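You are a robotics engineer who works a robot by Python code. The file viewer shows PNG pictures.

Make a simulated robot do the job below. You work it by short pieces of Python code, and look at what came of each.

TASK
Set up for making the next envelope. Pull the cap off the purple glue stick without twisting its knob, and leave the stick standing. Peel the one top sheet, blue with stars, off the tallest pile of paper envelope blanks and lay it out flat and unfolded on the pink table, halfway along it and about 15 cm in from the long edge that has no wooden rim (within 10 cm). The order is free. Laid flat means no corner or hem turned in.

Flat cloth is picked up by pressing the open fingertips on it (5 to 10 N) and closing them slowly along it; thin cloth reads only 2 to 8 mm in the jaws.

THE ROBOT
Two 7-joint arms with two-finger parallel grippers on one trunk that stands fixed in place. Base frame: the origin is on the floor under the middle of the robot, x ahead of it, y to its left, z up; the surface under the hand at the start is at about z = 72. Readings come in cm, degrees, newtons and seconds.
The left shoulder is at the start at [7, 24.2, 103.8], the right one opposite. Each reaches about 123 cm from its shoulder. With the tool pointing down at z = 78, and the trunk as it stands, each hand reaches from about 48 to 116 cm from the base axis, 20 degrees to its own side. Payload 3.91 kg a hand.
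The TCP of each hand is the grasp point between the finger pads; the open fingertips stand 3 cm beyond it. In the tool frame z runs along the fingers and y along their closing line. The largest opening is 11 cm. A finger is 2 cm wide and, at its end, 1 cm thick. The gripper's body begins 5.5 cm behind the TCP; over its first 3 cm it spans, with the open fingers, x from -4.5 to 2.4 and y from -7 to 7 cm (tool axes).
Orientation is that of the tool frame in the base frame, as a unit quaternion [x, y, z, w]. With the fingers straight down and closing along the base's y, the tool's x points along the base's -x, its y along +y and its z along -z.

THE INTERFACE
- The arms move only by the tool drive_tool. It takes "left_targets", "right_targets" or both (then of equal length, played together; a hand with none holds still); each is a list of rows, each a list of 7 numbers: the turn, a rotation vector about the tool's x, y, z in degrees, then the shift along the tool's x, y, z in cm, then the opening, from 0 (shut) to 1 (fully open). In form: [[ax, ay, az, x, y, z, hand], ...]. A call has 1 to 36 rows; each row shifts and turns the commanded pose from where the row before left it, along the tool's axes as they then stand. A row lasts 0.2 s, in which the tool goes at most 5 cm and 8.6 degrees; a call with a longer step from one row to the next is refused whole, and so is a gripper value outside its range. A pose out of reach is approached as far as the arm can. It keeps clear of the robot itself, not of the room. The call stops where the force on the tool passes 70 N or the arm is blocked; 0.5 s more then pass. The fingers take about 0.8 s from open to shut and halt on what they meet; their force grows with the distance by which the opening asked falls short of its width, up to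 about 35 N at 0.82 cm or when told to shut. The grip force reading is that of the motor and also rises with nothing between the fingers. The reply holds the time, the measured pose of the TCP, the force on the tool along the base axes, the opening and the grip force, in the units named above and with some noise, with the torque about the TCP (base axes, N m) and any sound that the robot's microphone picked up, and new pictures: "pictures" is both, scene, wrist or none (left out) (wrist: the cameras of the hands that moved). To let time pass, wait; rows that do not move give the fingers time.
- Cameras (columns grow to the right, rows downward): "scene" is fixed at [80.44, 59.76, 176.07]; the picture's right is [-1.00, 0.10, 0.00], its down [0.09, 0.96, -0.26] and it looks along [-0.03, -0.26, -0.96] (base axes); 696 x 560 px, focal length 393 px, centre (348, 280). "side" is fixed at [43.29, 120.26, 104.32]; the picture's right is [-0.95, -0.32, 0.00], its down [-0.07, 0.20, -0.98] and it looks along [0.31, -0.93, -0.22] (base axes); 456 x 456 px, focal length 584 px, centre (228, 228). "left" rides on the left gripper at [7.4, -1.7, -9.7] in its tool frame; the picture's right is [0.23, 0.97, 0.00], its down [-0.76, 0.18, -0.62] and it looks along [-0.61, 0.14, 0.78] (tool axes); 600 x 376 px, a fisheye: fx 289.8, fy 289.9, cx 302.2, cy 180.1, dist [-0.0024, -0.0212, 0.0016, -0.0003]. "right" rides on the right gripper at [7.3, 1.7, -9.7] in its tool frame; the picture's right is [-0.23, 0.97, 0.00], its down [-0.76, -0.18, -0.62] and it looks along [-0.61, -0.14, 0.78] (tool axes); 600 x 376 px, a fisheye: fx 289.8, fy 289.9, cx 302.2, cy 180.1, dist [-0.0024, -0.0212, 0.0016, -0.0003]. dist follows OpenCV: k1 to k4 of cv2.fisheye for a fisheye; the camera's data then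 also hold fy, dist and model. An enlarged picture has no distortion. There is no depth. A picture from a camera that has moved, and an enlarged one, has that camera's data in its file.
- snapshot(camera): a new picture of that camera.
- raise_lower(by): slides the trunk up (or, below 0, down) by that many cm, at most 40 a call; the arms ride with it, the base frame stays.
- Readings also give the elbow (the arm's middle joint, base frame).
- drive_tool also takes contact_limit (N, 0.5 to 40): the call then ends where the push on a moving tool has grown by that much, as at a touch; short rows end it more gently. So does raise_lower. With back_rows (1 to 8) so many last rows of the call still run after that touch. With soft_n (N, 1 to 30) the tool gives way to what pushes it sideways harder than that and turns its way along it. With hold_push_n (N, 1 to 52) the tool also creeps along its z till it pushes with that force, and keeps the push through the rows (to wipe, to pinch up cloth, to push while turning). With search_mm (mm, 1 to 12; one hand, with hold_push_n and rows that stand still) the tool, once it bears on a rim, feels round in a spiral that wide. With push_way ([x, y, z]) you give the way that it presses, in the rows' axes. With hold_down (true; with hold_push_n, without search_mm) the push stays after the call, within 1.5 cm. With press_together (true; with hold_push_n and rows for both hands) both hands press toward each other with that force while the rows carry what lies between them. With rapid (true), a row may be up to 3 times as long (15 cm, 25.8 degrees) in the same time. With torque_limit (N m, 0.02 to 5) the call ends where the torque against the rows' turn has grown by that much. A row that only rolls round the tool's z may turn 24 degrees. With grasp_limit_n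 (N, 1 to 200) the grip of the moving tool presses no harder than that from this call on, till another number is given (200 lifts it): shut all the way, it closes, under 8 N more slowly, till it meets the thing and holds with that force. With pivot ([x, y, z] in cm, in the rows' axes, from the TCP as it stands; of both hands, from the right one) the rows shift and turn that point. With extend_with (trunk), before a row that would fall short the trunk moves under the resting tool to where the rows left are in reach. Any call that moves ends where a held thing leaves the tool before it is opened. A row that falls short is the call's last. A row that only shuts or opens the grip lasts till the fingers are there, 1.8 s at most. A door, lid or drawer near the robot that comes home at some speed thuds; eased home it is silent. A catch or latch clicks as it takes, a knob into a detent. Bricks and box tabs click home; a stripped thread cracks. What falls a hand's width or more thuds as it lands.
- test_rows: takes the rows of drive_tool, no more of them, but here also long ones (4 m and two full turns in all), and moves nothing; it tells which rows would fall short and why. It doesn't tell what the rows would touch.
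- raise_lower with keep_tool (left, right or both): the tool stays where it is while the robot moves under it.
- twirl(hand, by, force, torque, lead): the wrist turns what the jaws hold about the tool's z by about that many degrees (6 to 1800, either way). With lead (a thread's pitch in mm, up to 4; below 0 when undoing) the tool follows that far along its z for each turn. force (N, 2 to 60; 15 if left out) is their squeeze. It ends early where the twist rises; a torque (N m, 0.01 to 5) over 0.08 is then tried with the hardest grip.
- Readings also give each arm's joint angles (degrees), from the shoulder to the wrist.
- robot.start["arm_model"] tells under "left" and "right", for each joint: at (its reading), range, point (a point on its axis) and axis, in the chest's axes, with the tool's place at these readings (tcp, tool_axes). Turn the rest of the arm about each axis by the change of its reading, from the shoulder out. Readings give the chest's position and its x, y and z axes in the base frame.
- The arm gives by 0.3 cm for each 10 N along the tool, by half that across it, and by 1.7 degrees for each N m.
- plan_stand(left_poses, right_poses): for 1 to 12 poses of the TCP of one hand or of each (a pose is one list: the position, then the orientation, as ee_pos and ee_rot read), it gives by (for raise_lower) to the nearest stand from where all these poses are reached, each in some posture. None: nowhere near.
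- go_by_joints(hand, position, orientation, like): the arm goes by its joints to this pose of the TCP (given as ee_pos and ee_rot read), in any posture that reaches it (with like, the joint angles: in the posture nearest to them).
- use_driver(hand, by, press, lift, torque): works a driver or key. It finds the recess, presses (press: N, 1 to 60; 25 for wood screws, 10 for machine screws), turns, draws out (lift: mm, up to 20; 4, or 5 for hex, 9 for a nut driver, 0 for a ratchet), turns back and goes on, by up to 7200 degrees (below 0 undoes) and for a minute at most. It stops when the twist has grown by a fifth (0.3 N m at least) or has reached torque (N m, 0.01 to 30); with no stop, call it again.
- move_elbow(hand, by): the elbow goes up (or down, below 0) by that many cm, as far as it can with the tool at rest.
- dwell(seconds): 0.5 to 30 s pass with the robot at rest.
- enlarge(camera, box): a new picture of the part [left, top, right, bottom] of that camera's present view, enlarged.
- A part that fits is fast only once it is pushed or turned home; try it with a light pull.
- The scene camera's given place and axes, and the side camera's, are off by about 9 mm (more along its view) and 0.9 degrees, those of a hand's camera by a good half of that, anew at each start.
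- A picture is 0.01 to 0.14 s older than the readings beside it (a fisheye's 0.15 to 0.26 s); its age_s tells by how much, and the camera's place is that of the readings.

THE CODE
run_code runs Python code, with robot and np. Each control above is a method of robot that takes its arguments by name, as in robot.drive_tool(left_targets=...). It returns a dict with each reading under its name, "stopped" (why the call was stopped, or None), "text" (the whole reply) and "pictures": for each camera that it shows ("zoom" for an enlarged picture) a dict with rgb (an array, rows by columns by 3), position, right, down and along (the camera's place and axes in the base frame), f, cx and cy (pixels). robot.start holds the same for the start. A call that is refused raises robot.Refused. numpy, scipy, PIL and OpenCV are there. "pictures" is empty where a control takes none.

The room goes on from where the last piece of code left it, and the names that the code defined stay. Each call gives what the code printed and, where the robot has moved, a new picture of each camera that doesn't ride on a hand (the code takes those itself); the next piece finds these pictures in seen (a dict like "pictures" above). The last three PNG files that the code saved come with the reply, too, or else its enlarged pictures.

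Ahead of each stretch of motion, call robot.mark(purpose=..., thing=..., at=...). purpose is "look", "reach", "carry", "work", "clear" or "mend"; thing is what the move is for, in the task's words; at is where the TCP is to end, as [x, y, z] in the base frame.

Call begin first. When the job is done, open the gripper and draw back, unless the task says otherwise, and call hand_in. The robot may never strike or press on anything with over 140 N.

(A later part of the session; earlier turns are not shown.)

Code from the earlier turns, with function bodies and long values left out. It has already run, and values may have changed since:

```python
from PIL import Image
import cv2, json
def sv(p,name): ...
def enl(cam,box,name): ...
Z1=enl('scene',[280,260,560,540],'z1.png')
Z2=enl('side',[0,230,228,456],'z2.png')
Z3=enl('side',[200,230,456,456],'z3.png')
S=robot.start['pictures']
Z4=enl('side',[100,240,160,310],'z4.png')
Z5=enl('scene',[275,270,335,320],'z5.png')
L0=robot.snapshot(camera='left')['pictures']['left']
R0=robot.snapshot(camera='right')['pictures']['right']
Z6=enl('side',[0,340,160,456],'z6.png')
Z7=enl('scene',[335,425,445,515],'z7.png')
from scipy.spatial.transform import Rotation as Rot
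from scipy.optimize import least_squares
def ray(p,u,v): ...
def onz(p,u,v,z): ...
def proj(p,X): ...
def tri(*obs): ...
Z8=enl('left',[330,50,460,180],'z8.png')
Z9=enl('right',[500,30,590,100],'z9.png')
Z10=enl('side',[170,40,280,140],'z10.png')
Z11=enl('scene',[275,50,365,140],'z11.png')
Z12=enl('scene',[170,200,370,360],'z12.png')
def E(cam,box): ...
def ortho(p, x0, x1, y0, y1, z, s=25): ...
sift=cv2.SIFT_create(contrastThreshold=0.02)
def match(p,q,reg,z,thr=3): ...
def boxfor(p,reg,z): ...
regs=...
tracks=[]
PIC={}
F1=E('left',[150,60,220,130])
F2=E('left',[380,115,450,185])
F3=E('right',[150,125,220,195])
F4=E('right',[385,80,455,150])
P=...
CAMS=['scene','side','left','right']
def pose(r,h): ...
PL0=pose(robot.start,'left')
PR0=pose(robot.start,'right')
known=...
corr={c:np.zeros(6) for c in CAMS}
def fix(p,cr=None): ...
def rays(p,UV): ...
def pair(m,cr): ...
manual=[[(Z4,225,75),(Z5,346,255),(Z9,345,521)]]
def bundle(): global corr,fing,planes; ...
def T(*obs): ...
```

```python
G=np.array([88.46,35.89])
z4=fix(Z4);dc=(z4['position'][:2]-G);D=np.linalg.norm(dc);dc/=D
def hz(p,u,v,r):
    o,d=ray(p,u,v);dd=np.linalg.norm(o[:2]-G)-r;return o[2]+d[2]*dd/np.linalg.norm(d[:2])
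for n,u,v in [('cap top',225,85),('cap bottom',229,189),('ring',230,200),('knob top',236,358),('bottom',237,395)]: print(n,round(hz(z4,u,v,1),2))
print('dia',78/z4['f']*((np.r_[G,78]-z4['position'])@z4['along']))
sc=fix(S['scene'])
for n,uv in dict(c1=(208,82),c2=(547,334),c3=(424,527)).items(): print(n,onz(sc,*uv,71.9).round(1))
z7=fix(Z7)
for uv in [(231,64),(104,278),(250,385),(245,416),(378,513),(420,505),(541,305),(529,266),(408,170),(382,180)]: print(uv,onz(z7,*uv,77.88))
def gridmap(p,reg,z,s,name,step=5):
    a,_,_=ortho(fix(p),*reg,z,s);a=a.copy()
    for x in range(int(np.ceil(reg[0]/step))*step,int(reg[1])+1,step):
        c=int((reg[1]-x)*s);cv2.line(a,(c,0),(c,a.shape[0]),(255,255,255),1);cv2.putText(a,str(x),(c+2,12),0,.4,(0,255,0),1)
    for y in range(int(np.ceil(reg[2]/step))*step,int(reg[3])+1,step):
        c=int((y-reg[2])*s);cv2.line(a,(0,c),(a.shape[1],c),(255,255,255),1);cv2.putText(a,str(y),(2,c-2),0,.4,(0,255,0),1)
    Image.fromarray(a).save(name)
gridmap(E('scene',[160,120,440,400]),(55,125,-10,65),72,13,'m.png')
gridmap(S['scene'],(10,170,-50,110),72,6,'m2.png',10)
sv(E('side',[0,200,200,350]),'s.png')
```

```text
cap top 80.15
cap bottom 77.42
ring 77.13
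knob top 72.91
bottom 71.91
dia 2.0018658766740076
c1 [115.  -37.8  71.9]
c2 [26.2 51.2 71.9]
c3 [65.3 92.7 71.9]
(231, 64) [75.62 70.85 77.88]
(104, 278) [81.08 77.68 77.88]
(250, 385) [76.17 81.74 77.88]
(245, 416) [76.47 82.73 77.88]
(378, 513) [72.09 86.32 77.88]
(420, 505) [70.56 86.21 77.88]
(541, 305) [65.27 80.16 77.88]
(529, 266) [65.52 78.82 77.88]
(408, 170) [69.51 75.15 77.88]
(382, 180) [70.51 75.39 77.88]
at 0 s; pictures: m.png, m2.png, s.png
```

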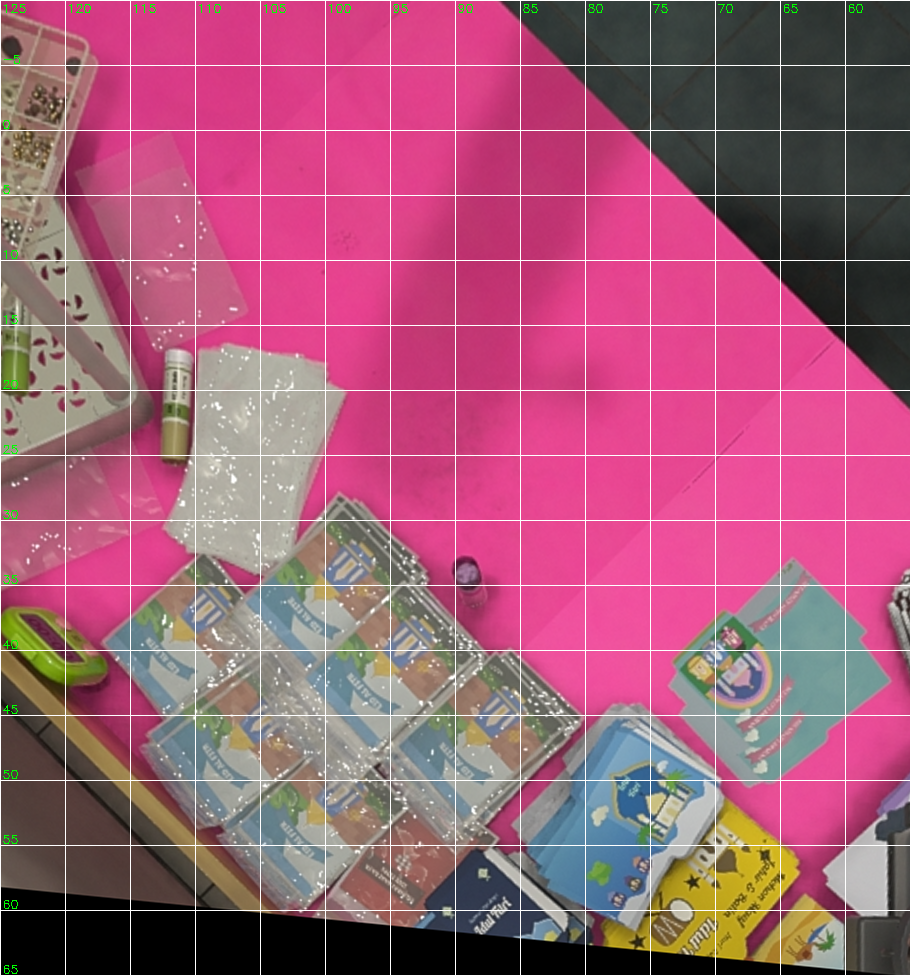

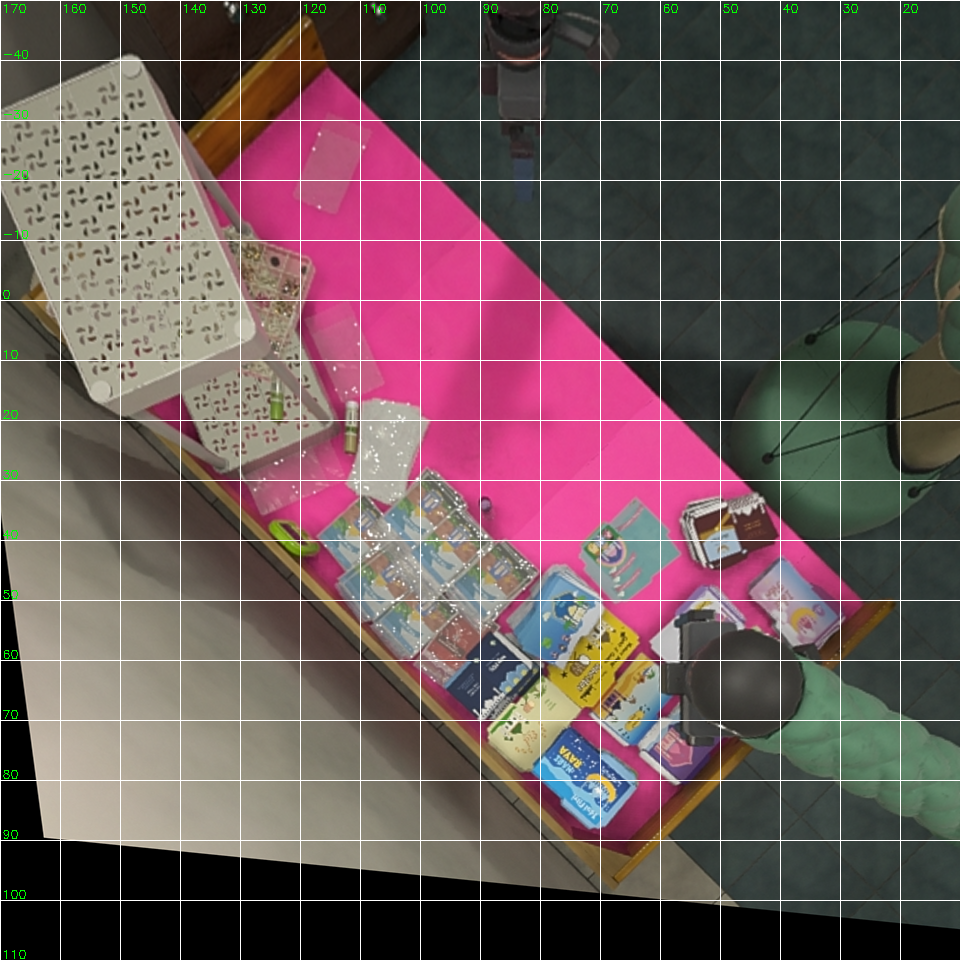

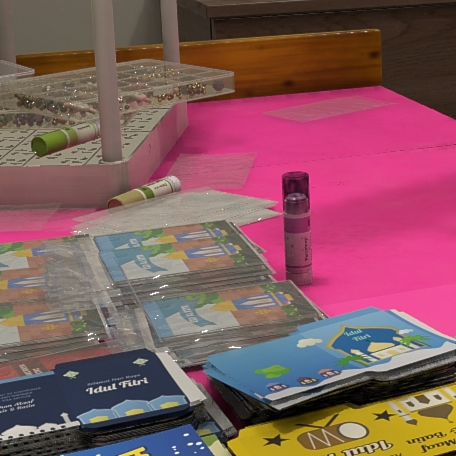

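```python
from scipy.spatial.transform import Slerp
from scipy.interpolate import CubicSpline, PchipInterpolator
def frame(az,t):
    a,t=np.radians([az,t]);z=np.array([np.cos(t)*np.cos(a),np.cos(t)*np.sin(a),-np.sin(t)]);y=np.array([-np.sin(a),np.cos(a),0])
    return Rot.from_matrix(np.stack([np.cross(y,z),y,z],1))
def bez(ctrl,s):
    P=np.array(ctrl,float)
    while len(P)>1: P=(1-s)*P[:-1]+s*P[1:]
    return P[0]
def torows(P0,R0,poses):
    rows=[]
    for P,R,g in poses:
        rows.append([*map(float,np.degrees((R0.inv()*R).as_rotvec())),*map(float,R0.inv().apply(P-P0)),float(np.clip(g,0,1))]);P0,R0=P,R
    return rows
def path(start,ctrl,R1,g0,g1,n,rw=(0,1),gw=(0,1),ease=.7):
    P0,R0=start;C=[P0]+[np.array(c,float) for c in ctrl];ss=np.linspace(0,1,300);Q=np.array([bez(C,s) for s in ss])
    L=np.r_[0,np.cumsum(np.linalg.norm(np.diff(Q,axis=0),axis=1))]+ss*1e-6;sl=Slerp([0,1],Rot.concatenate([R0,R1]));out=[]
    for i in range(1,n+1):
        t=i/n;e=(1-ease)*t+ease*(3*t*t-2*t**3);w=lambda a:float(np.clip((e-a[0])/(a[1]-a[0]),0,1))
        out.append((bez(C,np.interp(e*L[-1],L,ss)),sl(w(rw)),g0+(g1-g0)*w(gw)))
    return out
def mx(rows): r=np.array(rows);return len(r),np.linalg.norm(r[:,:3],axis=1).max().round(1),np.linalg.norm(r[:,3:6],axis=1).max().round(1)
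last=robot.start
RR=frame(76,35);RL=frame(-70,55)
zR=RR.apply([0,0,1]);zL=RL.apply([0,0,1])
gR=np.r_[G,75.1]-1.6*zR; gL=np.r_[G,79.3]-1.9*zL
preR=gR-6*zR;preL=gL-8*zL
pr=path(pose(last,'right'),[preR-9*zR,preR],RR,1,.42,16,rw=(0,.95));pl=path(pose(last,'left'),[preL-9*zL,preL],RL,1,.37,16,rw=(0,.95))
rr=torows(*pose(last,'right'),pr);rl=torows(*pose(last,'left'),pl);print(mx(rr),mx(rl),preR,preL)
print(robot.test_rows(left_targets=rl+[[0,0,0,0,0,4,.37]]*2,right_targets=rr+[[0,0,0,0,0,3,.42]]*2))
print(robot.plan_stand(left_poses=[[*gL,*RL.as_quat()],[73.3,78.6,80.9,*frame(0,90).as_quat()],[73.3,78.6,80.9,*frame(50,90).as_quat()],[81.3,17,74.9,*frame(45,90).as_quat()],[81.3,17,74.9,*frame(-45,90).as_quat()]]))
```

```text
(16, np.float64(8.1), np.float64(3.4)) (16, np.float64(6.9), np.float64(3.1)) [86.95 29.85 79.46] [86.52 41.23 87.41]
{'stopped': None, 'text': 'every row is in reach', 'every row is in reach': '', 'pictures': {}}
{'stopped': None, 'text': 'by: 0.0', 'by': 0.0, 'pictures': {}}
at 0 s; pictures: scene, side
```

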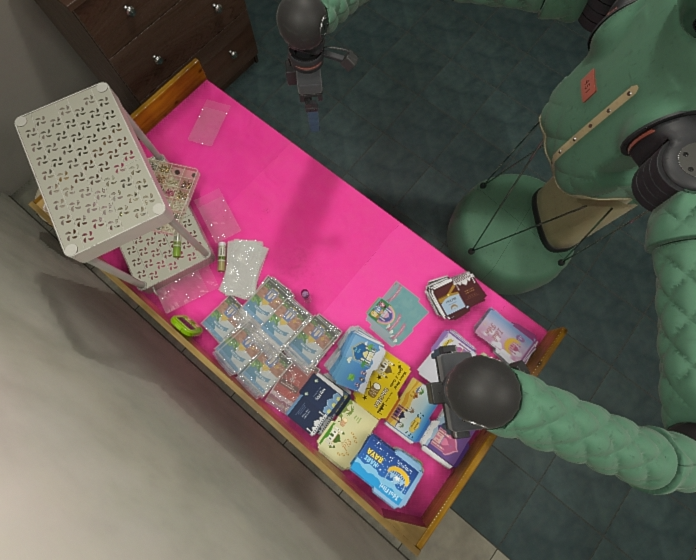

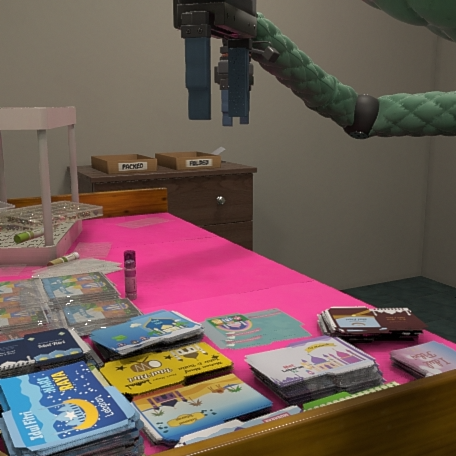

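```python
robot.mark(purpose='reach',thing='purple glue stick',at=[float(v) for v in gR])
last=robot.drive_tool(left_targets=rl,right_targets=rr)
print(last['text'])
def snap(c):
    p=robot.snapshot(camera=c)['pictures'][c];p['cam']=c;return p
def around(c,X,h):
    p=snap(c);u,v=proj(fix(p),X);H,W=p['rgb'].shape[:2]
    u=np.clip(u,h,W-h);v=np.clip(v,h,H-h)
    return E(c,[u-h,v-h,u+h,v+h])
def overlay(p,c=None,zs=(71.9,72.9,77.4,80.15)):
    c=G if c is None else c
    a=p['rgb'].copy();q=fix(p)
    for z in zs:
        for t in np.linspace(0,2*np.pi,24,endpoint=False):
            u,v=proj(q,[c[0]+np.cos(t),c[1]+np.sin(t),z]);cv2.circle(a,(int(round(u)),int(round(v))),1,(0,255,0),-1)
    return a
A1=around('right',np.r_[G,76],90);A2=around('left',np.r_[G,76],90);A3=around('side',np.r_[G,80],90)
Image.fromarray(np.hstack([overlay(A1),overlay(A2)])).save('a.png');sv(A3,'b.png')
```

```text
time: 4.4
left_ee_pos: [86.38, 40.93, 87.52]
left_ee_rot: [0.549, 0.781, -0.173, 0.243]
left_ft_force: [0.2, 0.3, -0.8]
left_wrist_torque: [-0.01, -0.03, 0.01]
left_width: 4.06
left_grip_force: 0.1
left_joint angles: [65.1, 57.9, -53.5, 89.4, 100.2, -78.8, -44.0]
left_elbow: [36.33, 68.44, 92.5]
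right_ee_pos: [86.78, 29.68, 79.63]
right_ee_rot: [-0.548, 0.698, 0.284, 0.364]
right_ft_force: [-0.1, 0.1, -0.1]
right_wrist_torque: [-0.01, 0.0, 0.0]
right_width: 4.6
right_grip_force: 0.0
right_joint angles: [67.6, 8.5, -70.5, 78.6, 78.0, -46.1, -16.8]
right_elbow: [57.37, -28.61, 84.6]
left joints allow a turn about the tool's z of: [120.0, -220.0]
right joints allow a turn about the tool's z of: [200.0, -150.0]
trunk travel left (down, up): [-48.3, 45.7]
chest position: [1.09, 0.44, 103.87]
chest axes: [[0.9999, 0.0, -0.0105], [0.0, 1.0, -0.0041], [0.0105, 0.0041, 0.9999]]
at 4 s; pictures: scene, side, a.png, b.png
```

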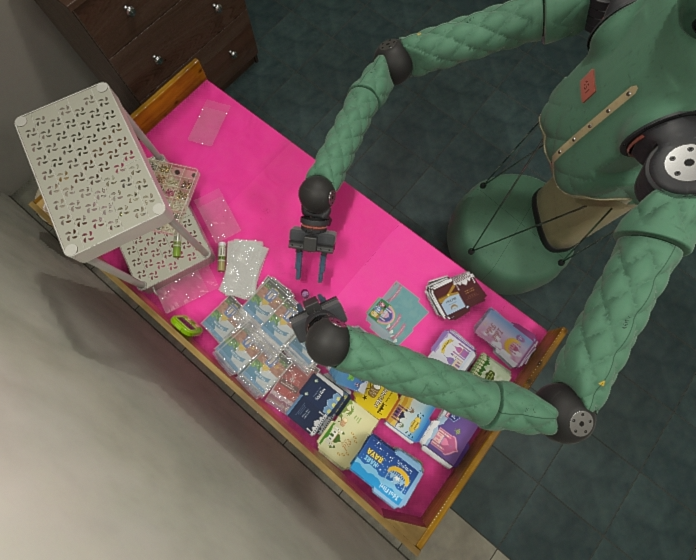

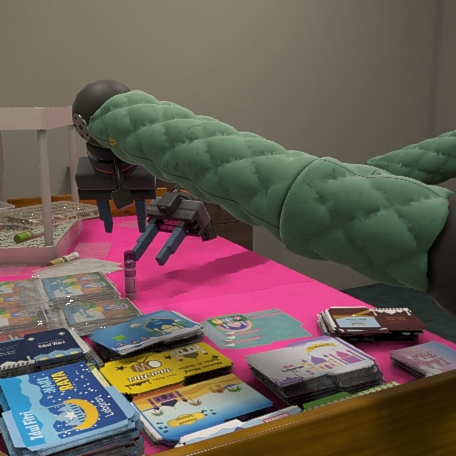

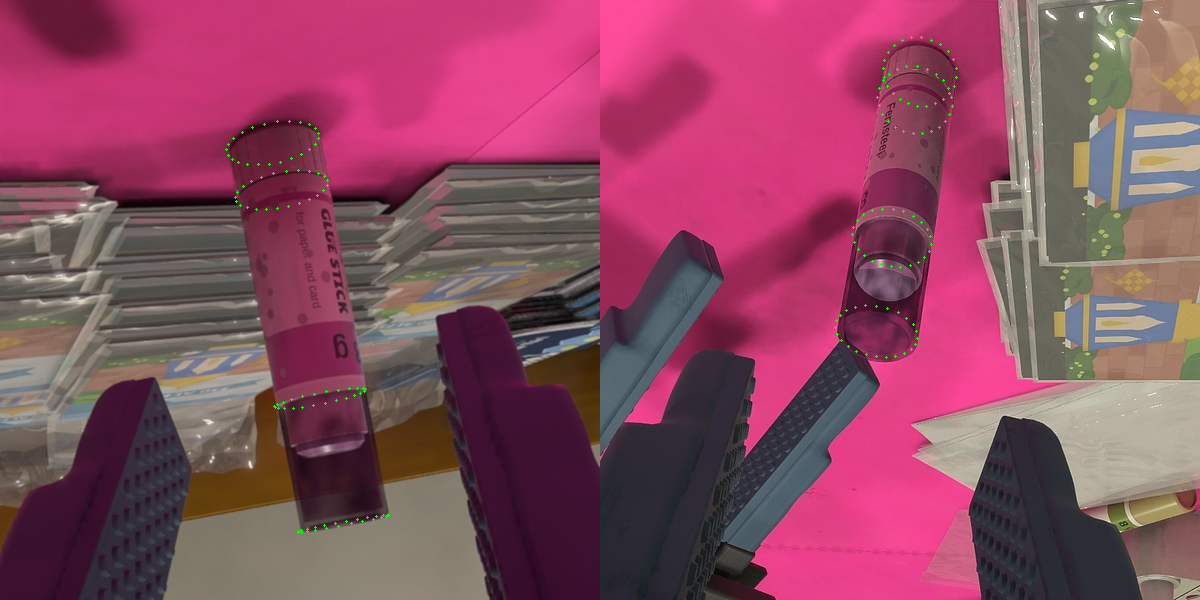

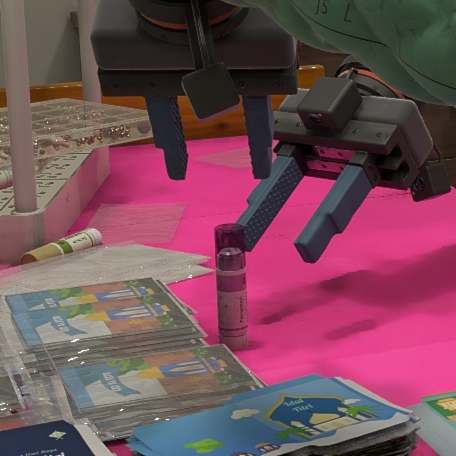

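```python
robot.mark(purpose='reach',thing='purple glue stick',at=[float(v) for v in gR])
last=robot.move_elbow(hand='left',by=10)
print(last['text'])
def go(h,ctrl,R1,g0,g1,n,rw=(0,1),gw=(0,1),ease=.7,still=0,start=None,**kw):
    global last
    st=start or pose(last,h)
    rows=torows(*st,path(st,ctrl,R1,g0,g1,n,rw,gw,ease))+[[0,0,0,0,0,0,g1]]*still
    last=robot.drive_tool(**{h+'_targets':rows},**kw);show(h);return last
def show(h):
    print(h,'stopped',last['stopped'],'t',last['time'],{k:last[h+'_'+k] for k in['ee_pos','ee_rot','ft_force','wrist_torque','width','grip_force','elbow']},[l for l in last['text'].split('\n') if 'sound' in l or 'heard' in l])
go('right',[gR],RR,.42,.42,5)
print(gR,RR.as_quat())
A1=around('right',np.r_[G,76],110);A2=around('left',np.r_[G,76],90);A3=around('side',np.r_[G,77],60)
Image.fromarray(np.hstack([overlay(A1),overlay(A2)])).save('a.png');sv(A3,'b.png')
```

```text
time: 6.1
left_ee_pos: [86.32, 41.12, 87.61]
left_ee_rot: [0.547, 0.782, -0.172, 0.246]
left_ft_force: [0.0, -1.0, 0.3]
left_wrist_torque: [0.02, 0.0, 0.02]
left_width: 4.06
left_grip_force: 0.0
left_joint angles: [87.0, 62.2, -84.9, 89.5, 113.1, -67.0, -47.6]
left_elbow: [35.67, 70.25, 102.39]
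right_ee_pos: [86.83, 29.6, 79.65]
right_ee_rot: [-0.547, 0.698, 0.285, 0.364]
right_ft_force: [-0.6, 0.0, 0.9]
right_wrist_torque: [-0.06, 0.03, 0.0]
right_width: 4.6
right_grip_force: 0.0
right_joint angles: [67.8, 8.4, -70.4, 78.7, 78.1, -46.3, -16.6]
right_elbow: [57.33, -28.55, 84.43]
trunk travel left (down, up): [-48.3, 45.7]
chest position: [1.11, 0.48, 103.55]
chest axes: [[0.9999, 0.0, -0.0106], [-0.0001, 1.0, -0.0043], [0.0106, 0.0043, 0.9999]]
right stopped None t 7.4 {'ee_pos': [88.1, 34.77, 76.17], 'ee_rot': [-0.548, 0.698, 0.284, 0.364], 'ft_force': [-1.0, 0.3, 1.3], 'wrist_torque': [-0.01, 0.01, 0.02], 'width': 4.6, 'grip_force': 0.1, 'elbow': [57.28, -22.96, 83.35]} []
[88.14 34.62 76.02] [-0.55  0.7   0.28  0.36]
at 8 s; pictures: scene, side, a.png, b.png
```

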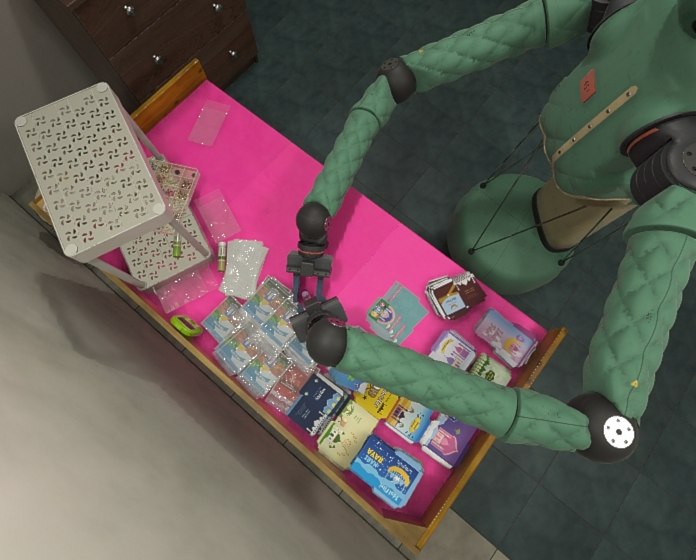

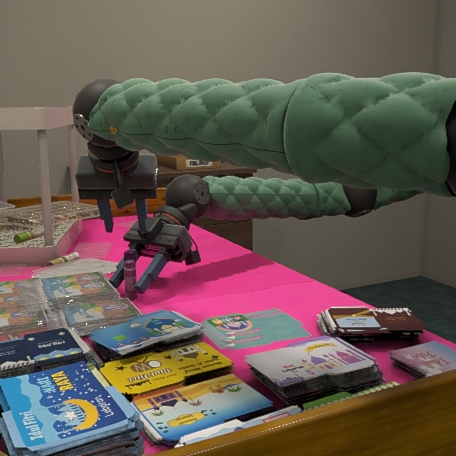

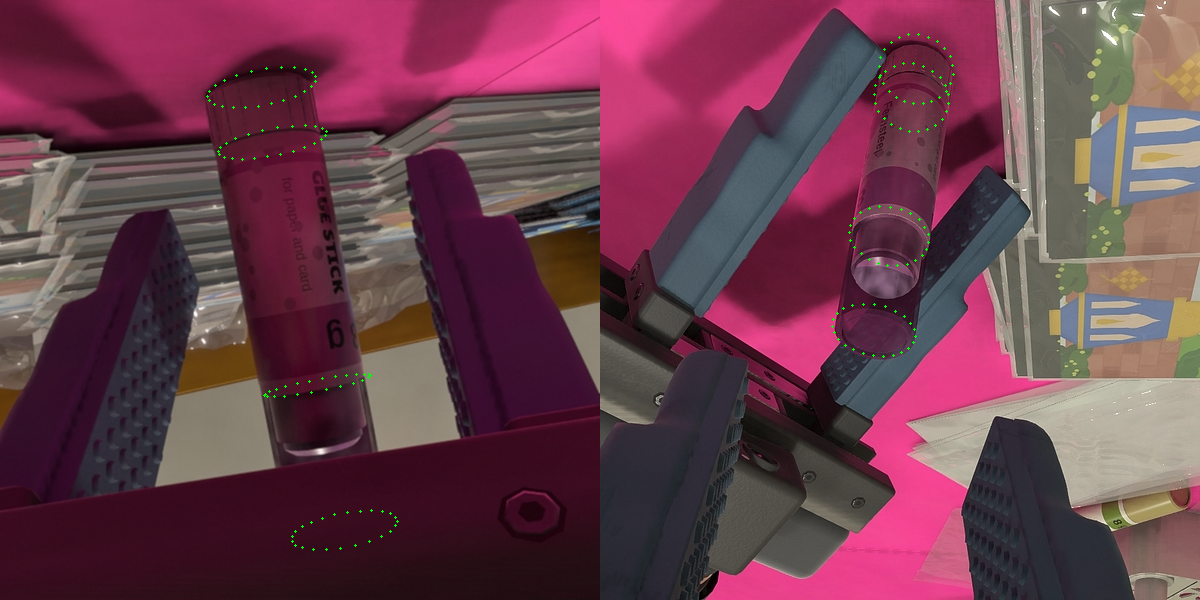

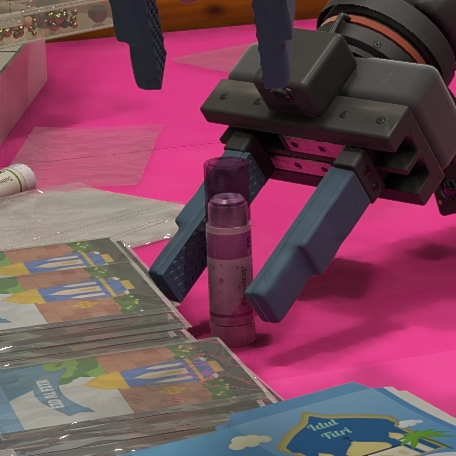

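```python
last=robot.drive_tool(right_targets=[[0,0,0,0,-.05,0,.3],[0,0,0,0,0,0,.22],[0,0,0,0,0,0,0],[0,0,0,0,0,0,0]],grasp_limit_n=28);show('right')
robot.mark(purpose='reach',thing='cap of the purple glue stick',at=[float(v) for v in gL])
go('left',[gL],RL,.37,.37,6)
print(gL,RL.inv().apply(gL-pose(last,'left')[0]));show('right')
A1=around('right',np.r_[G,76],110);A2=around('left',np.r_[G,76],100);A3=around('side',np.r_[G,78],50)
Image.fromarray(np.hstack([overlay(A1),overlay(A2)])).save('a.png');sv(A3,'b.png')
```

```text
right stopped None t 9.5 {'ee_pos': [88.11, 34.77, 76.14], 'ee_rot': [-0.544, 0.702, 0.282, 0.363], 'ft_force': [1.0, 0.0, -0.3], 'wrist_torque': [-0.01, -0.01, 0.01], 'width': 1.85, 'grip_force': 26.0, 'elbow': [56.97, -22.95, 83.85]} []
left stopped None t 11.2 {'ee_pos': [88.0, 36.87, 80.87], 'ee_rot': [0.548, 0.779, -0.176, 0.249], 'ft_force': [-0.1, -1.0, 0.1], 'wrist_torque': [0.0, -0.01, 0.02], 'width': 4.06, 'grip_force': 0.0, 'elbow': [38.06, 68.17, 99.84]} []
[88.09 36.91 80.86] [0.02 0.1  0.  ]
right stopped None t 11.2 {'ee_pos': [88.11, 34.76, 76.14], 'ee_rot': [-0.544, 0.702, 0.282, 0.363], 'ft_force': [0.3, -0.7, -0.2], 'wrist_torque': [0.01, 0.01, 0.02], 'width': 1.85, 'grip_force': 25.5, 'elbow': [56.97, -22.95, 83.85]} []
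at 11 s; pictures: scene, side, a.png, b.png
```

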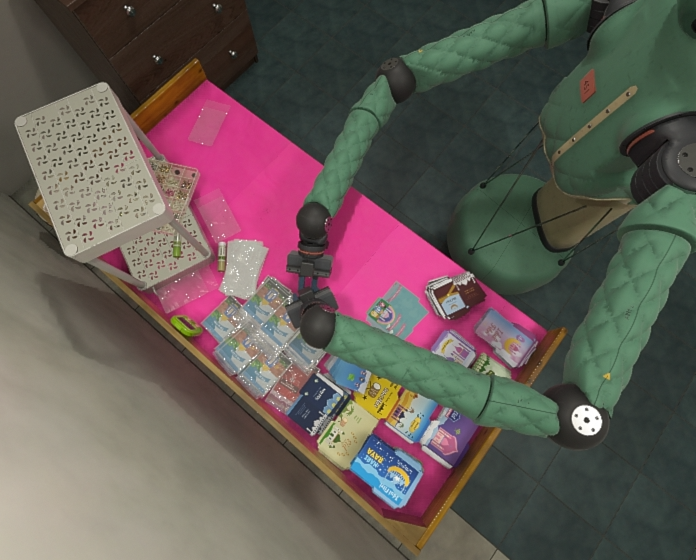

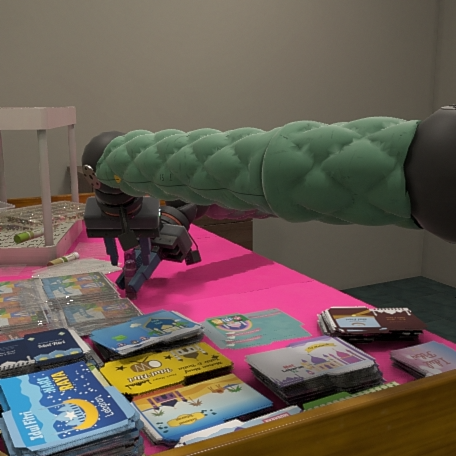

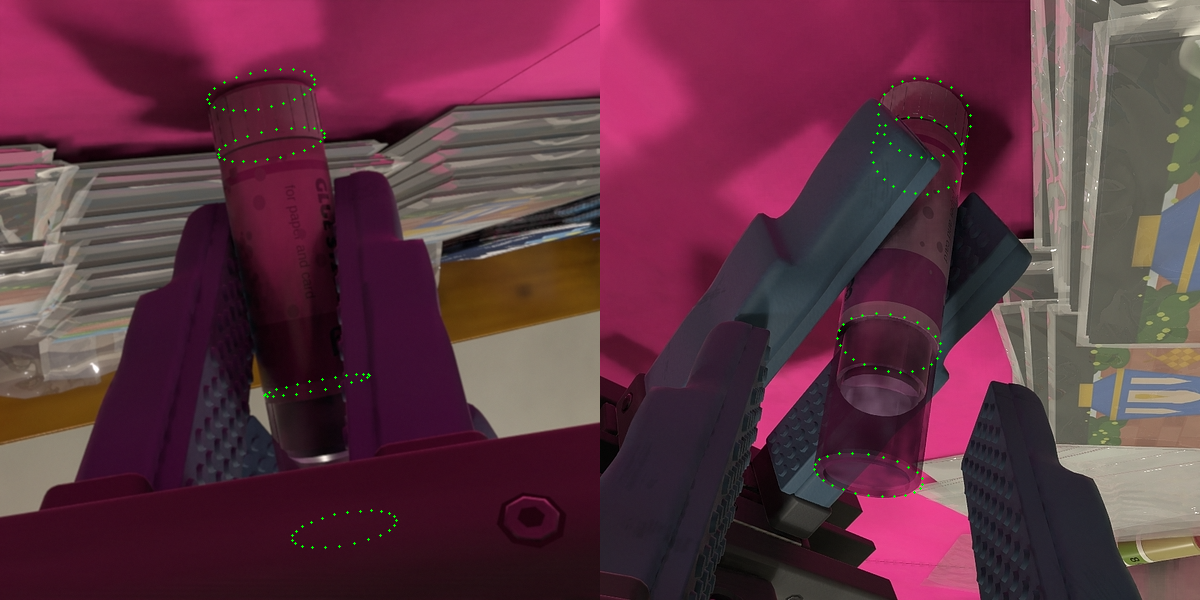

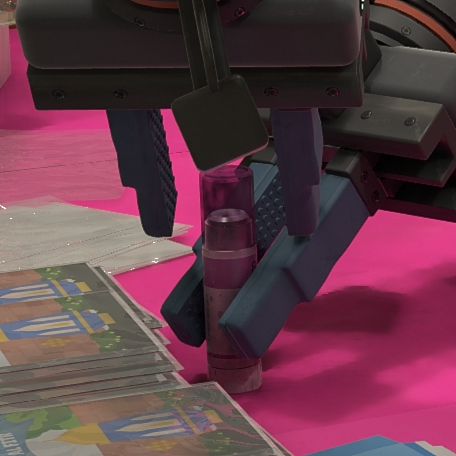

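```python
last=robot.drive_tool(left_targets=[[0,0,0,0,.1,0,.28],[0,0,0,0,0,0,.22],[0,0,0,0,0,0,0],[0,0,0,0,0,0,0]],grasp_limit_n=25);show('left');show('right')
capP,capR=pose(last,'left')
if 1.5<last['left_width']<2.2:
    robot.mark(purpose='work',thing='cap of the purple glue stick',at=[float(v) for v in capP+[0,0,4]])
    up=capR.inv().apply([0,0,1])
    last=robot.drive_tool(left_targets=[[0,0,0,*map(float,up*d),0] for d in [.15,.2,.2,.2,.25,.25,.3,.35,.5,.6,.6,.4]]);show('left');show('right')
A1=around('right',np.r_[G,76],110);A2=around('left',np.r_[G,78],100);A3=around('side',np.r_[G,78],50)
Image.fromarray(np.hstack([overlay(A1),overlay(A2)])).save('a.png');sv(A3,'b.png')
print(last['text'])
```

```text
left stopped None t 12.6 {'ee_pos': [88.08, 36.9, 80.91], 'ee_rot': [0.548, 0.78, -0.175, 0.248], 'ft_force': [0.4, 0.7, -0.3], 'wrist_torque': [0.0, -0.01, 0.0], 'width': 1.87, 'grip_force': 22.8, 'elbow': [38.02, 68.38, 100.08]} []
right stopped None t 12.6 {'ee_pos': [88.11, 34.76, 76.14], 'ee_rot': [-0.544, 0.702, 0.283, 0.362], 'ft_force': [0.5, -0.2, 0.6], 'wrist_torque': [-0.04, 0.02, 0.0], 'width': 1.85, 'grip_force': 26.2, 'elbow': [56.97, -22.95, 83.85]} []
left stopped None t 15.3 {'ee_pos': [88.14, 36.85, 84.83], 'ee_rot': [0.548, 0.78, -0.175, 0.248], 'ft_force': [-0.4, -0.2, 0.6], 'wrist_torque': [0.04, -0.01, 0.03], 'width': 1.87, 'grip_force': 22.1, 'elbow': [38.41, 68.18, 100.97]} ['heard: pop']
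right stopped None t 15.3 {'ee_pos': [88.11, 34.76, 76.14], 'ee_rot': [-0.544, 0.702, 0.282, 0.363], 'ft_force': [0.0, 0.7, -0.6], 'wrist_torque': [-0.01, 0.0, 0.01], 'width': 1.85, 'grip_force': 25.5, 'elbow': [56.97, -22.95, 83.85]} ['heard: pop']
time: 15.3
left_ee_pos: [88.14, 36.85, 84.83]
left_ee_rot: [0.548, 0.78, -0.175, 0.248]
left_ft_force: [-0.4, -0.2, 0.6]
left_wrist_torque: [0.04, -0.01, 0.03]
left_width: 1.87
left_grip_force: 22.1
left_joint angles: [84.4, 58.5, -84.5, 88.6, 111.2, -64.1, -45.9]
left_elbow: [38.41, 68.18, 100.97]
right_ee_pos: [88.11, 34.76, 76.14]
right_ee_rot: [-0.544, 0.702, 0.282, 0.363]
right_ft_force: [0.0, 0.7, -0.6]
right_wrist_torque: [-0.01, 0.0, 0.01]
right_width: 1.85
right_grip_force: 25.5
right_joint angles: [66.8, 2.5, -71.5, 70.2, 77.9, -44.0, -19.7]
right_elbow: [56.97, -22.95, 83.85]
left joints allow a turn about the tool's z of: [120.0, -240.0]
trunk travel left (down, up): [-48.3, 45.7]
chest position: [1.09, 0.6, 103.71]
chest axes: [[0.9999, 0.0, -0.0107], [0.0, 1.0, -0.0045], [0.0107, 0.0045, 0.9999]]
heard: pop
at 15 s; pictures: scene, side, a.png, b.png
```

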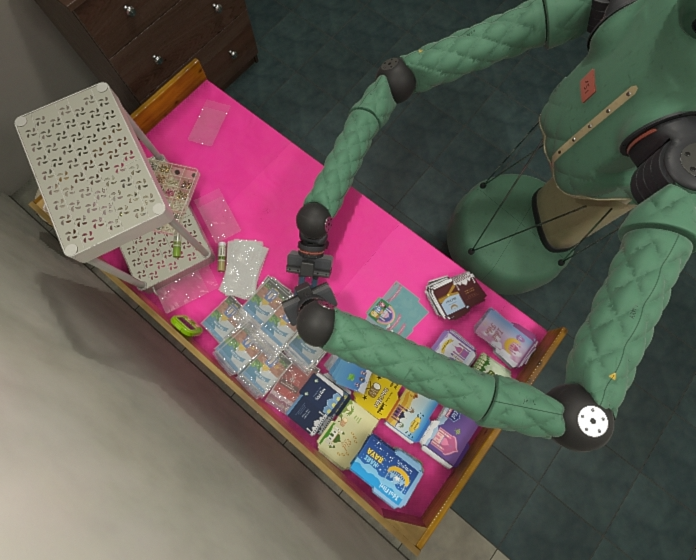

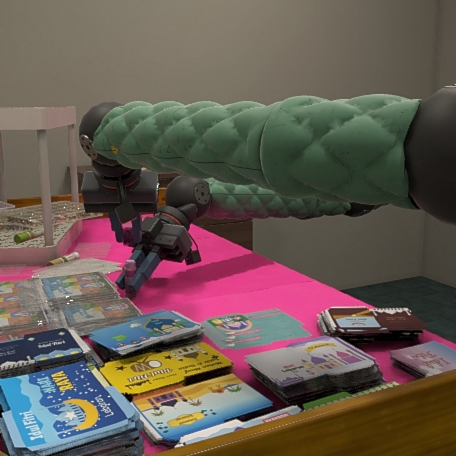

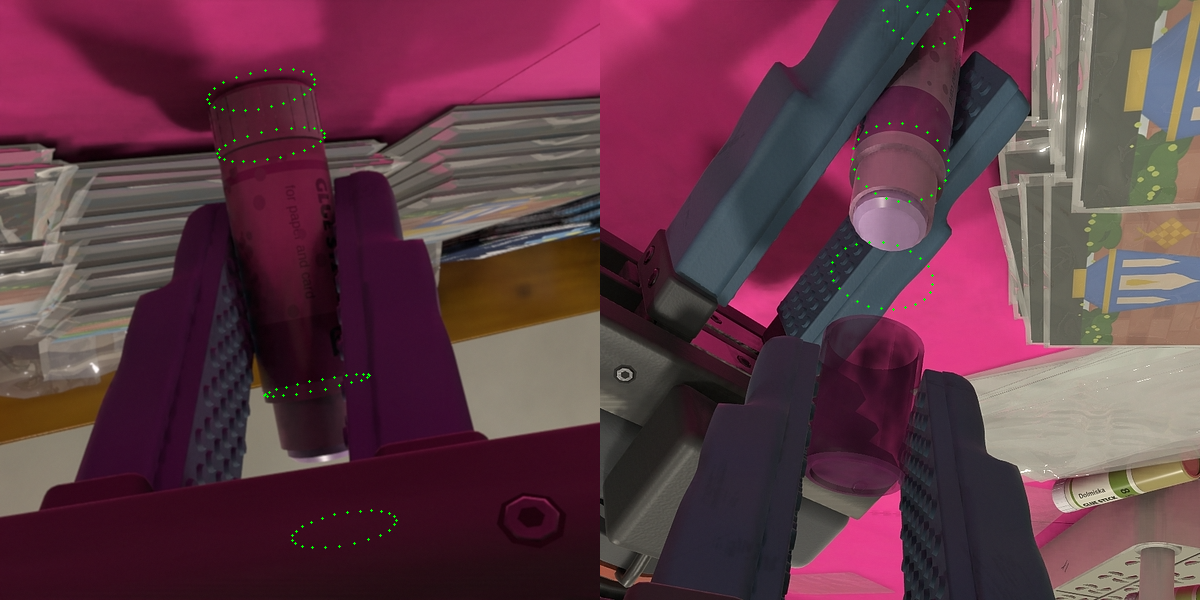

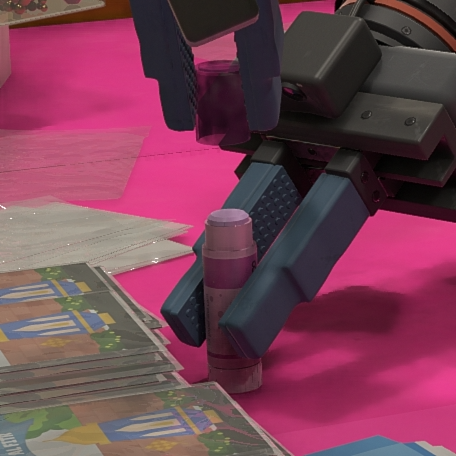

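```python
parkR=np.array([79,-8,93.])
robot.mark(purpose='clear',thing='purple glue stick',at=list(map(float,parkR)))
st=pose(last,'right')
rows=[[0,0,0,0,0,0,g] for g in(.22,.32,.42,.42)]+torows(*st,path(st,[st[0]-14*zR,st[0]-24*zR,parkR],frame(76,55),.42,1,13,rw=(.35,1),gw=(.3,1),ease=.9))
print(mx(rows))
last=robot.drive_tool(right_targets=rows);show('right')
capT=capP+np.r_[np.array([79,35])-G,-5.5]
robot.mark(purpose='carry',thing='cap of the purple glue stick',at=list(map(float,capT)))
P=pose(last,'left')[0]
go('left',[[82,P[1],P[2]+.5],capT+[0,0,8],capT+[0,0,.8]],capR,0,0,9)
A2=around('left',np.r_[79,35,74],100);A3=around('side',np.r_[84,35,76],60)
sv(A2,'a.png');sv(A3,'b.png');print(capT)
```

```text
(17, np.float64(3.4), np.float64(5.3))
Traceback (most recent call last):
  File "code15", line 7, in <module>
    last=robot.drive_tool(right_targets=rows);show('right')
Refused: row 10 steps farther than a row can; nothing moved
at 15 s; pictures: scene, side
```

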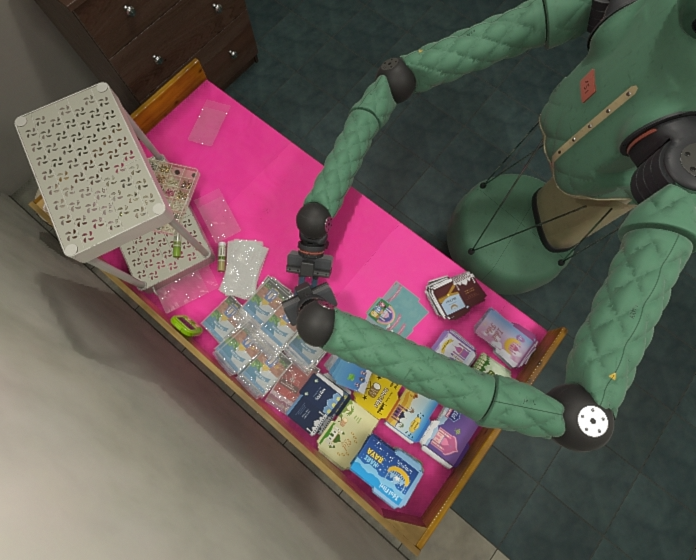

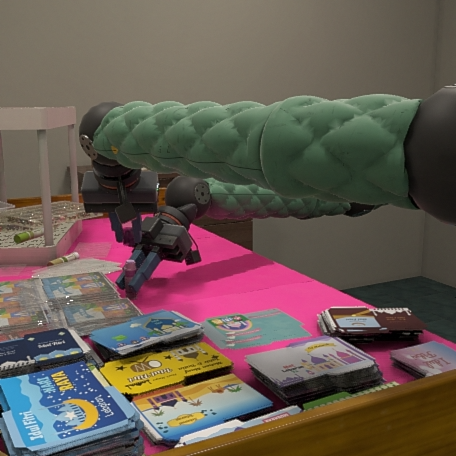

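```python
rows=[[0,0,0,0,0,0,g] for g in(.22,.32,.42,.42)]+torows(*st,path(st,[st[0]-14*zR,st[0]-24*zR,parkR],frame(76,55),.42,1,15,rw=(.35,1),gw=(.3,1),ease=.9))
print(mx(rows))
last=robot.drive_tool(right_targets=rows);show('right')
capT=capP+np.r_[np.array([79,35])-G,-5.5]
robot.mark(purpose='carry',thing='cap of the purple glue stick',at=list(map(float,capT)))
P=pose(last,'left')[0]
go('left',[[82,P[1],P[2]+.5],capT+[0,0,8],capT+[0,0,.8]],capR,0,0,9)
A2=around('left',np.r_[79,35,74],100);A3=around('side',np.r_[84,35,76],60)
sv(A2,'a.png');sv(A3,'b.png');print(capT)
```

```text
(19, np.float64(2.9), np.float64(4.6))
right stopped None t 20.4 {'ee_pos': [79.25, -8.18, 92.79], 'ee_rot': [-0.588, 0.75, 0.186, 0.238], 'ft_force': [1.1, -0.4, 0.4], 'wrist_torque': [-0.02, 0.01, 0.0], 'width': 10.81, 'grip_force': 0.1, 'elbow': [48.41, -58.17, 95.05]} []
left stopped None t 22.6 {'ee_pos': [78.7, 36.02, 76.37], 'ee_rot': [0.548, 0.78, -0.175, 0.248], 'ft_force': [0.1, -0.1, 0.2], 'wrist_torque': [-0.01, -0.01, 0.0], 'width': 1.88, 'grip_force': 21.6, 'elbow': [31.93, 72.31, 99.27]} []
[78.62 36.01 75.41]
at 23 s; pictures: scene, side, a.png, b.png
```

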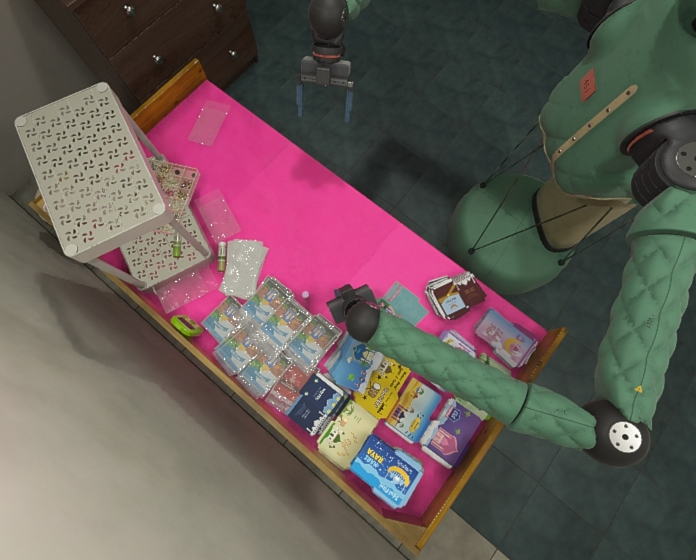

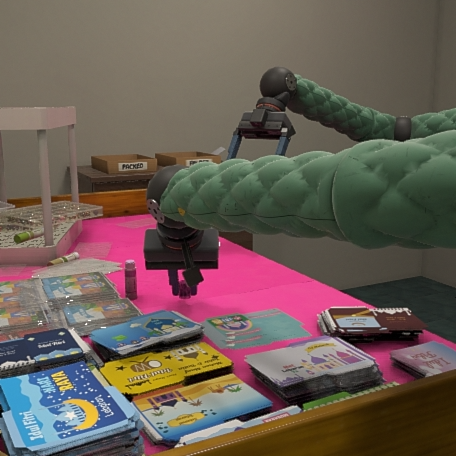

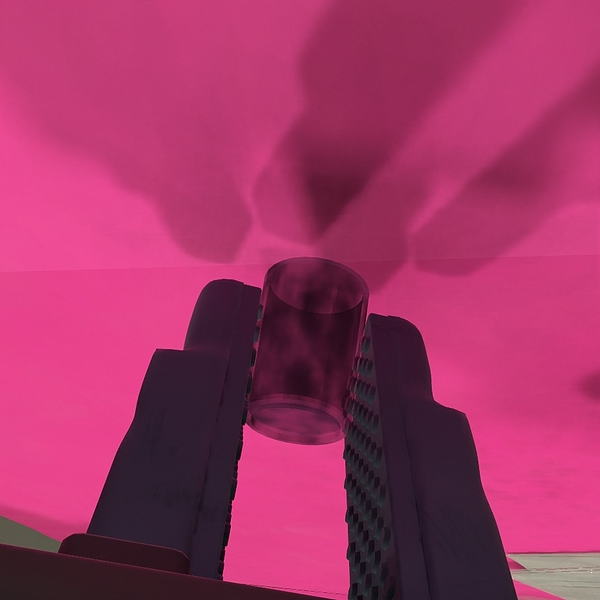

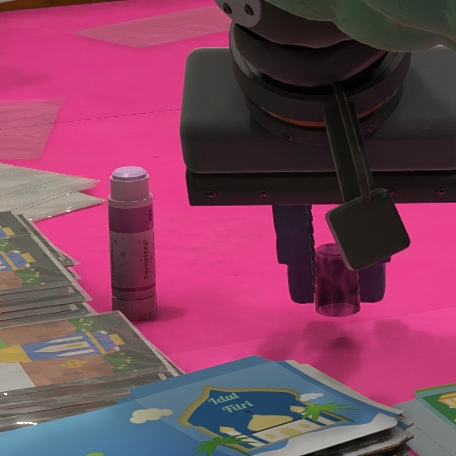

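```python
last=robot.drive_tool(left_targets=[[0,0,0,*map(float,-up*d),0] for d in [.3,.25,.15,.1,.1,.1,.1,.1,.1]],contact_limit=2.5);show('left')
A2=around('left',np.r_[79,35,74],100);A3=around('side',np.r_[84,35,76],60)
sv(A2,'a.png');sv(A3,'b.png')
gridmap(E('scene',[335,425,445,515]),(62,85,67,90),77.88,36,'m.png',2)
```

```text
left stopped stopped in row 7 (left hand): the force on the tool changed by as much as was asked; the commanded pose now lies on the row's line, as far along as the tool got t 24.5 {'ee_pos': [78.61, 36.11, 75.3], 'ee_rot': [0.548, 0.78, -0.175, 0.248], 'ft_force': [-0.8, -0.2, -0.1], 'wrist_torque': [0.01, 0.0, -0.01], 'width': 1.88, 'grip_force': 21.7, 'elbow': [31.54, 72.24, 98.89]} []
at 25 s; pictures: scene, side, a.png, b.png, m.png
```

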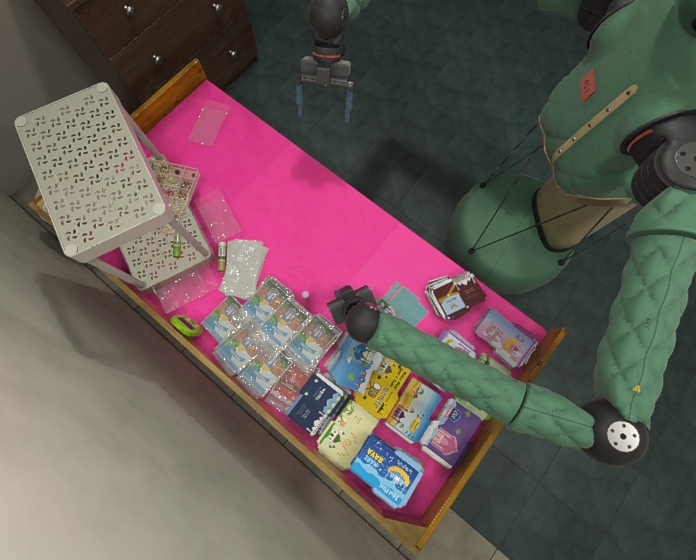

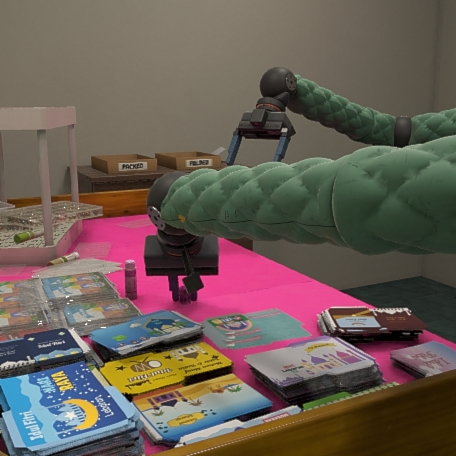

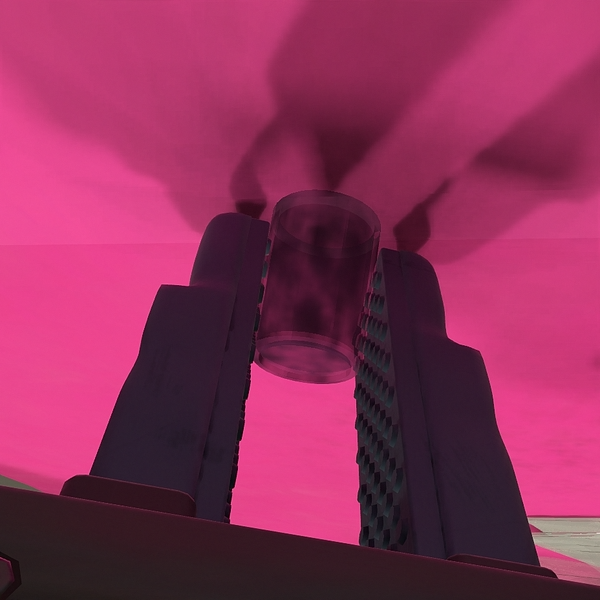

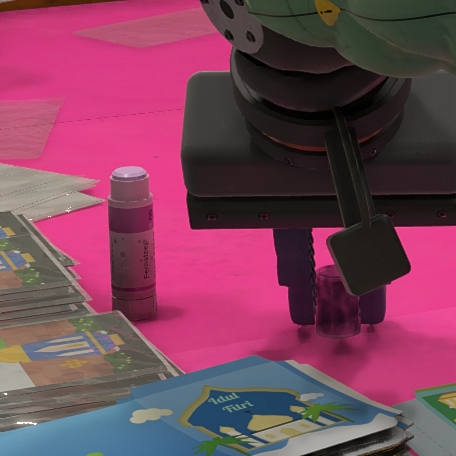

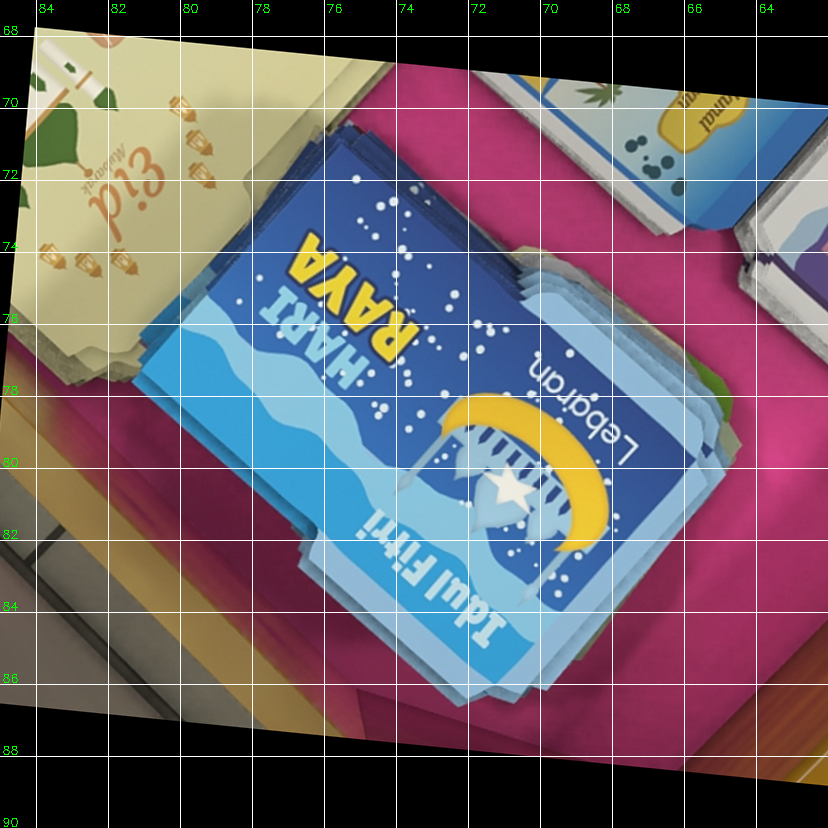

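```python
w=onz(sc,350,510,0);print('wall n',(w[0]+w[1]-77.2)*.7071)
RS=frame(49,90);C=np.array([73.1,78.7]);pre=np.r_[C,82.3]
st=pose(last,'left')
ps=path(st,[st[0]+[-1,3,17],np.r_[C+[0,-3],99],pre],RS,.36,.55,24,rw=(.1,.98),gw=(.3,.9),ease=.8)
rows=[[0,0,0,0,0,0,g] for g in(.22,.3,.36,.36)]+torows(*st,ps)
print(mx(rows));t=robot.test_rows(left_targets=rows);print(t['text'])
if 'every row' in t['text'] and mx(rows)[1]<=8.5 and (w[0]+w[1]-77.2)*.7071>60:
    robot.mark(purpose='clear',thing='cap of the purple glue stick',at=list(map(float,st[0])))
    last=robot.drive_tool(left_targets=rows[:3]);show('left')
    robot.mark(purpose='reach',thing='top sheet, blue with stars',at=[*map(float,C),80.9])
    last=robot.drive_tool(left_targets=rows[4:]);show('left')
    A2=around('left',np.r_[C,78],170);A3=around('side',np.r_[C,79],90)
    sv(A2,'a.png');sv(A3,'b.png')
```

```text
wall n 79.84739668181703
(28, np.float64(8.1), np.float64(3.2))
every row is in reach
left stopped None t 25.9 {'ee_pos': [78.62, 36.14, 75.34], 'ee_rot': [0.549, 0.78, -0.172, 0.246], 'ft_force': [-0.5, -0.5, 0.1], 'wrist_torque': [0.05, 0.0, 0.0], 'width': 3.93, 'grip_force': 0.0, 'elbow': [31.54, 72.24, 98.89]} []
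left stopped None t 31.2 {'ee_pos': [73.08, 78.66, 82.34], 'ee_rot': [-0.413, 0.911, -0.002, 0.001], 'ft_force': [-0.2, -0.2, 0.6], 'wrist_torque': [0.02, -0.01, 0.04], 'width': 5.95, 'grip_force': 0.0, 'elbow': [22.29, 76.37, 103.84]} []
at 31 s; pictures: scene, side, a.png, b.png
```

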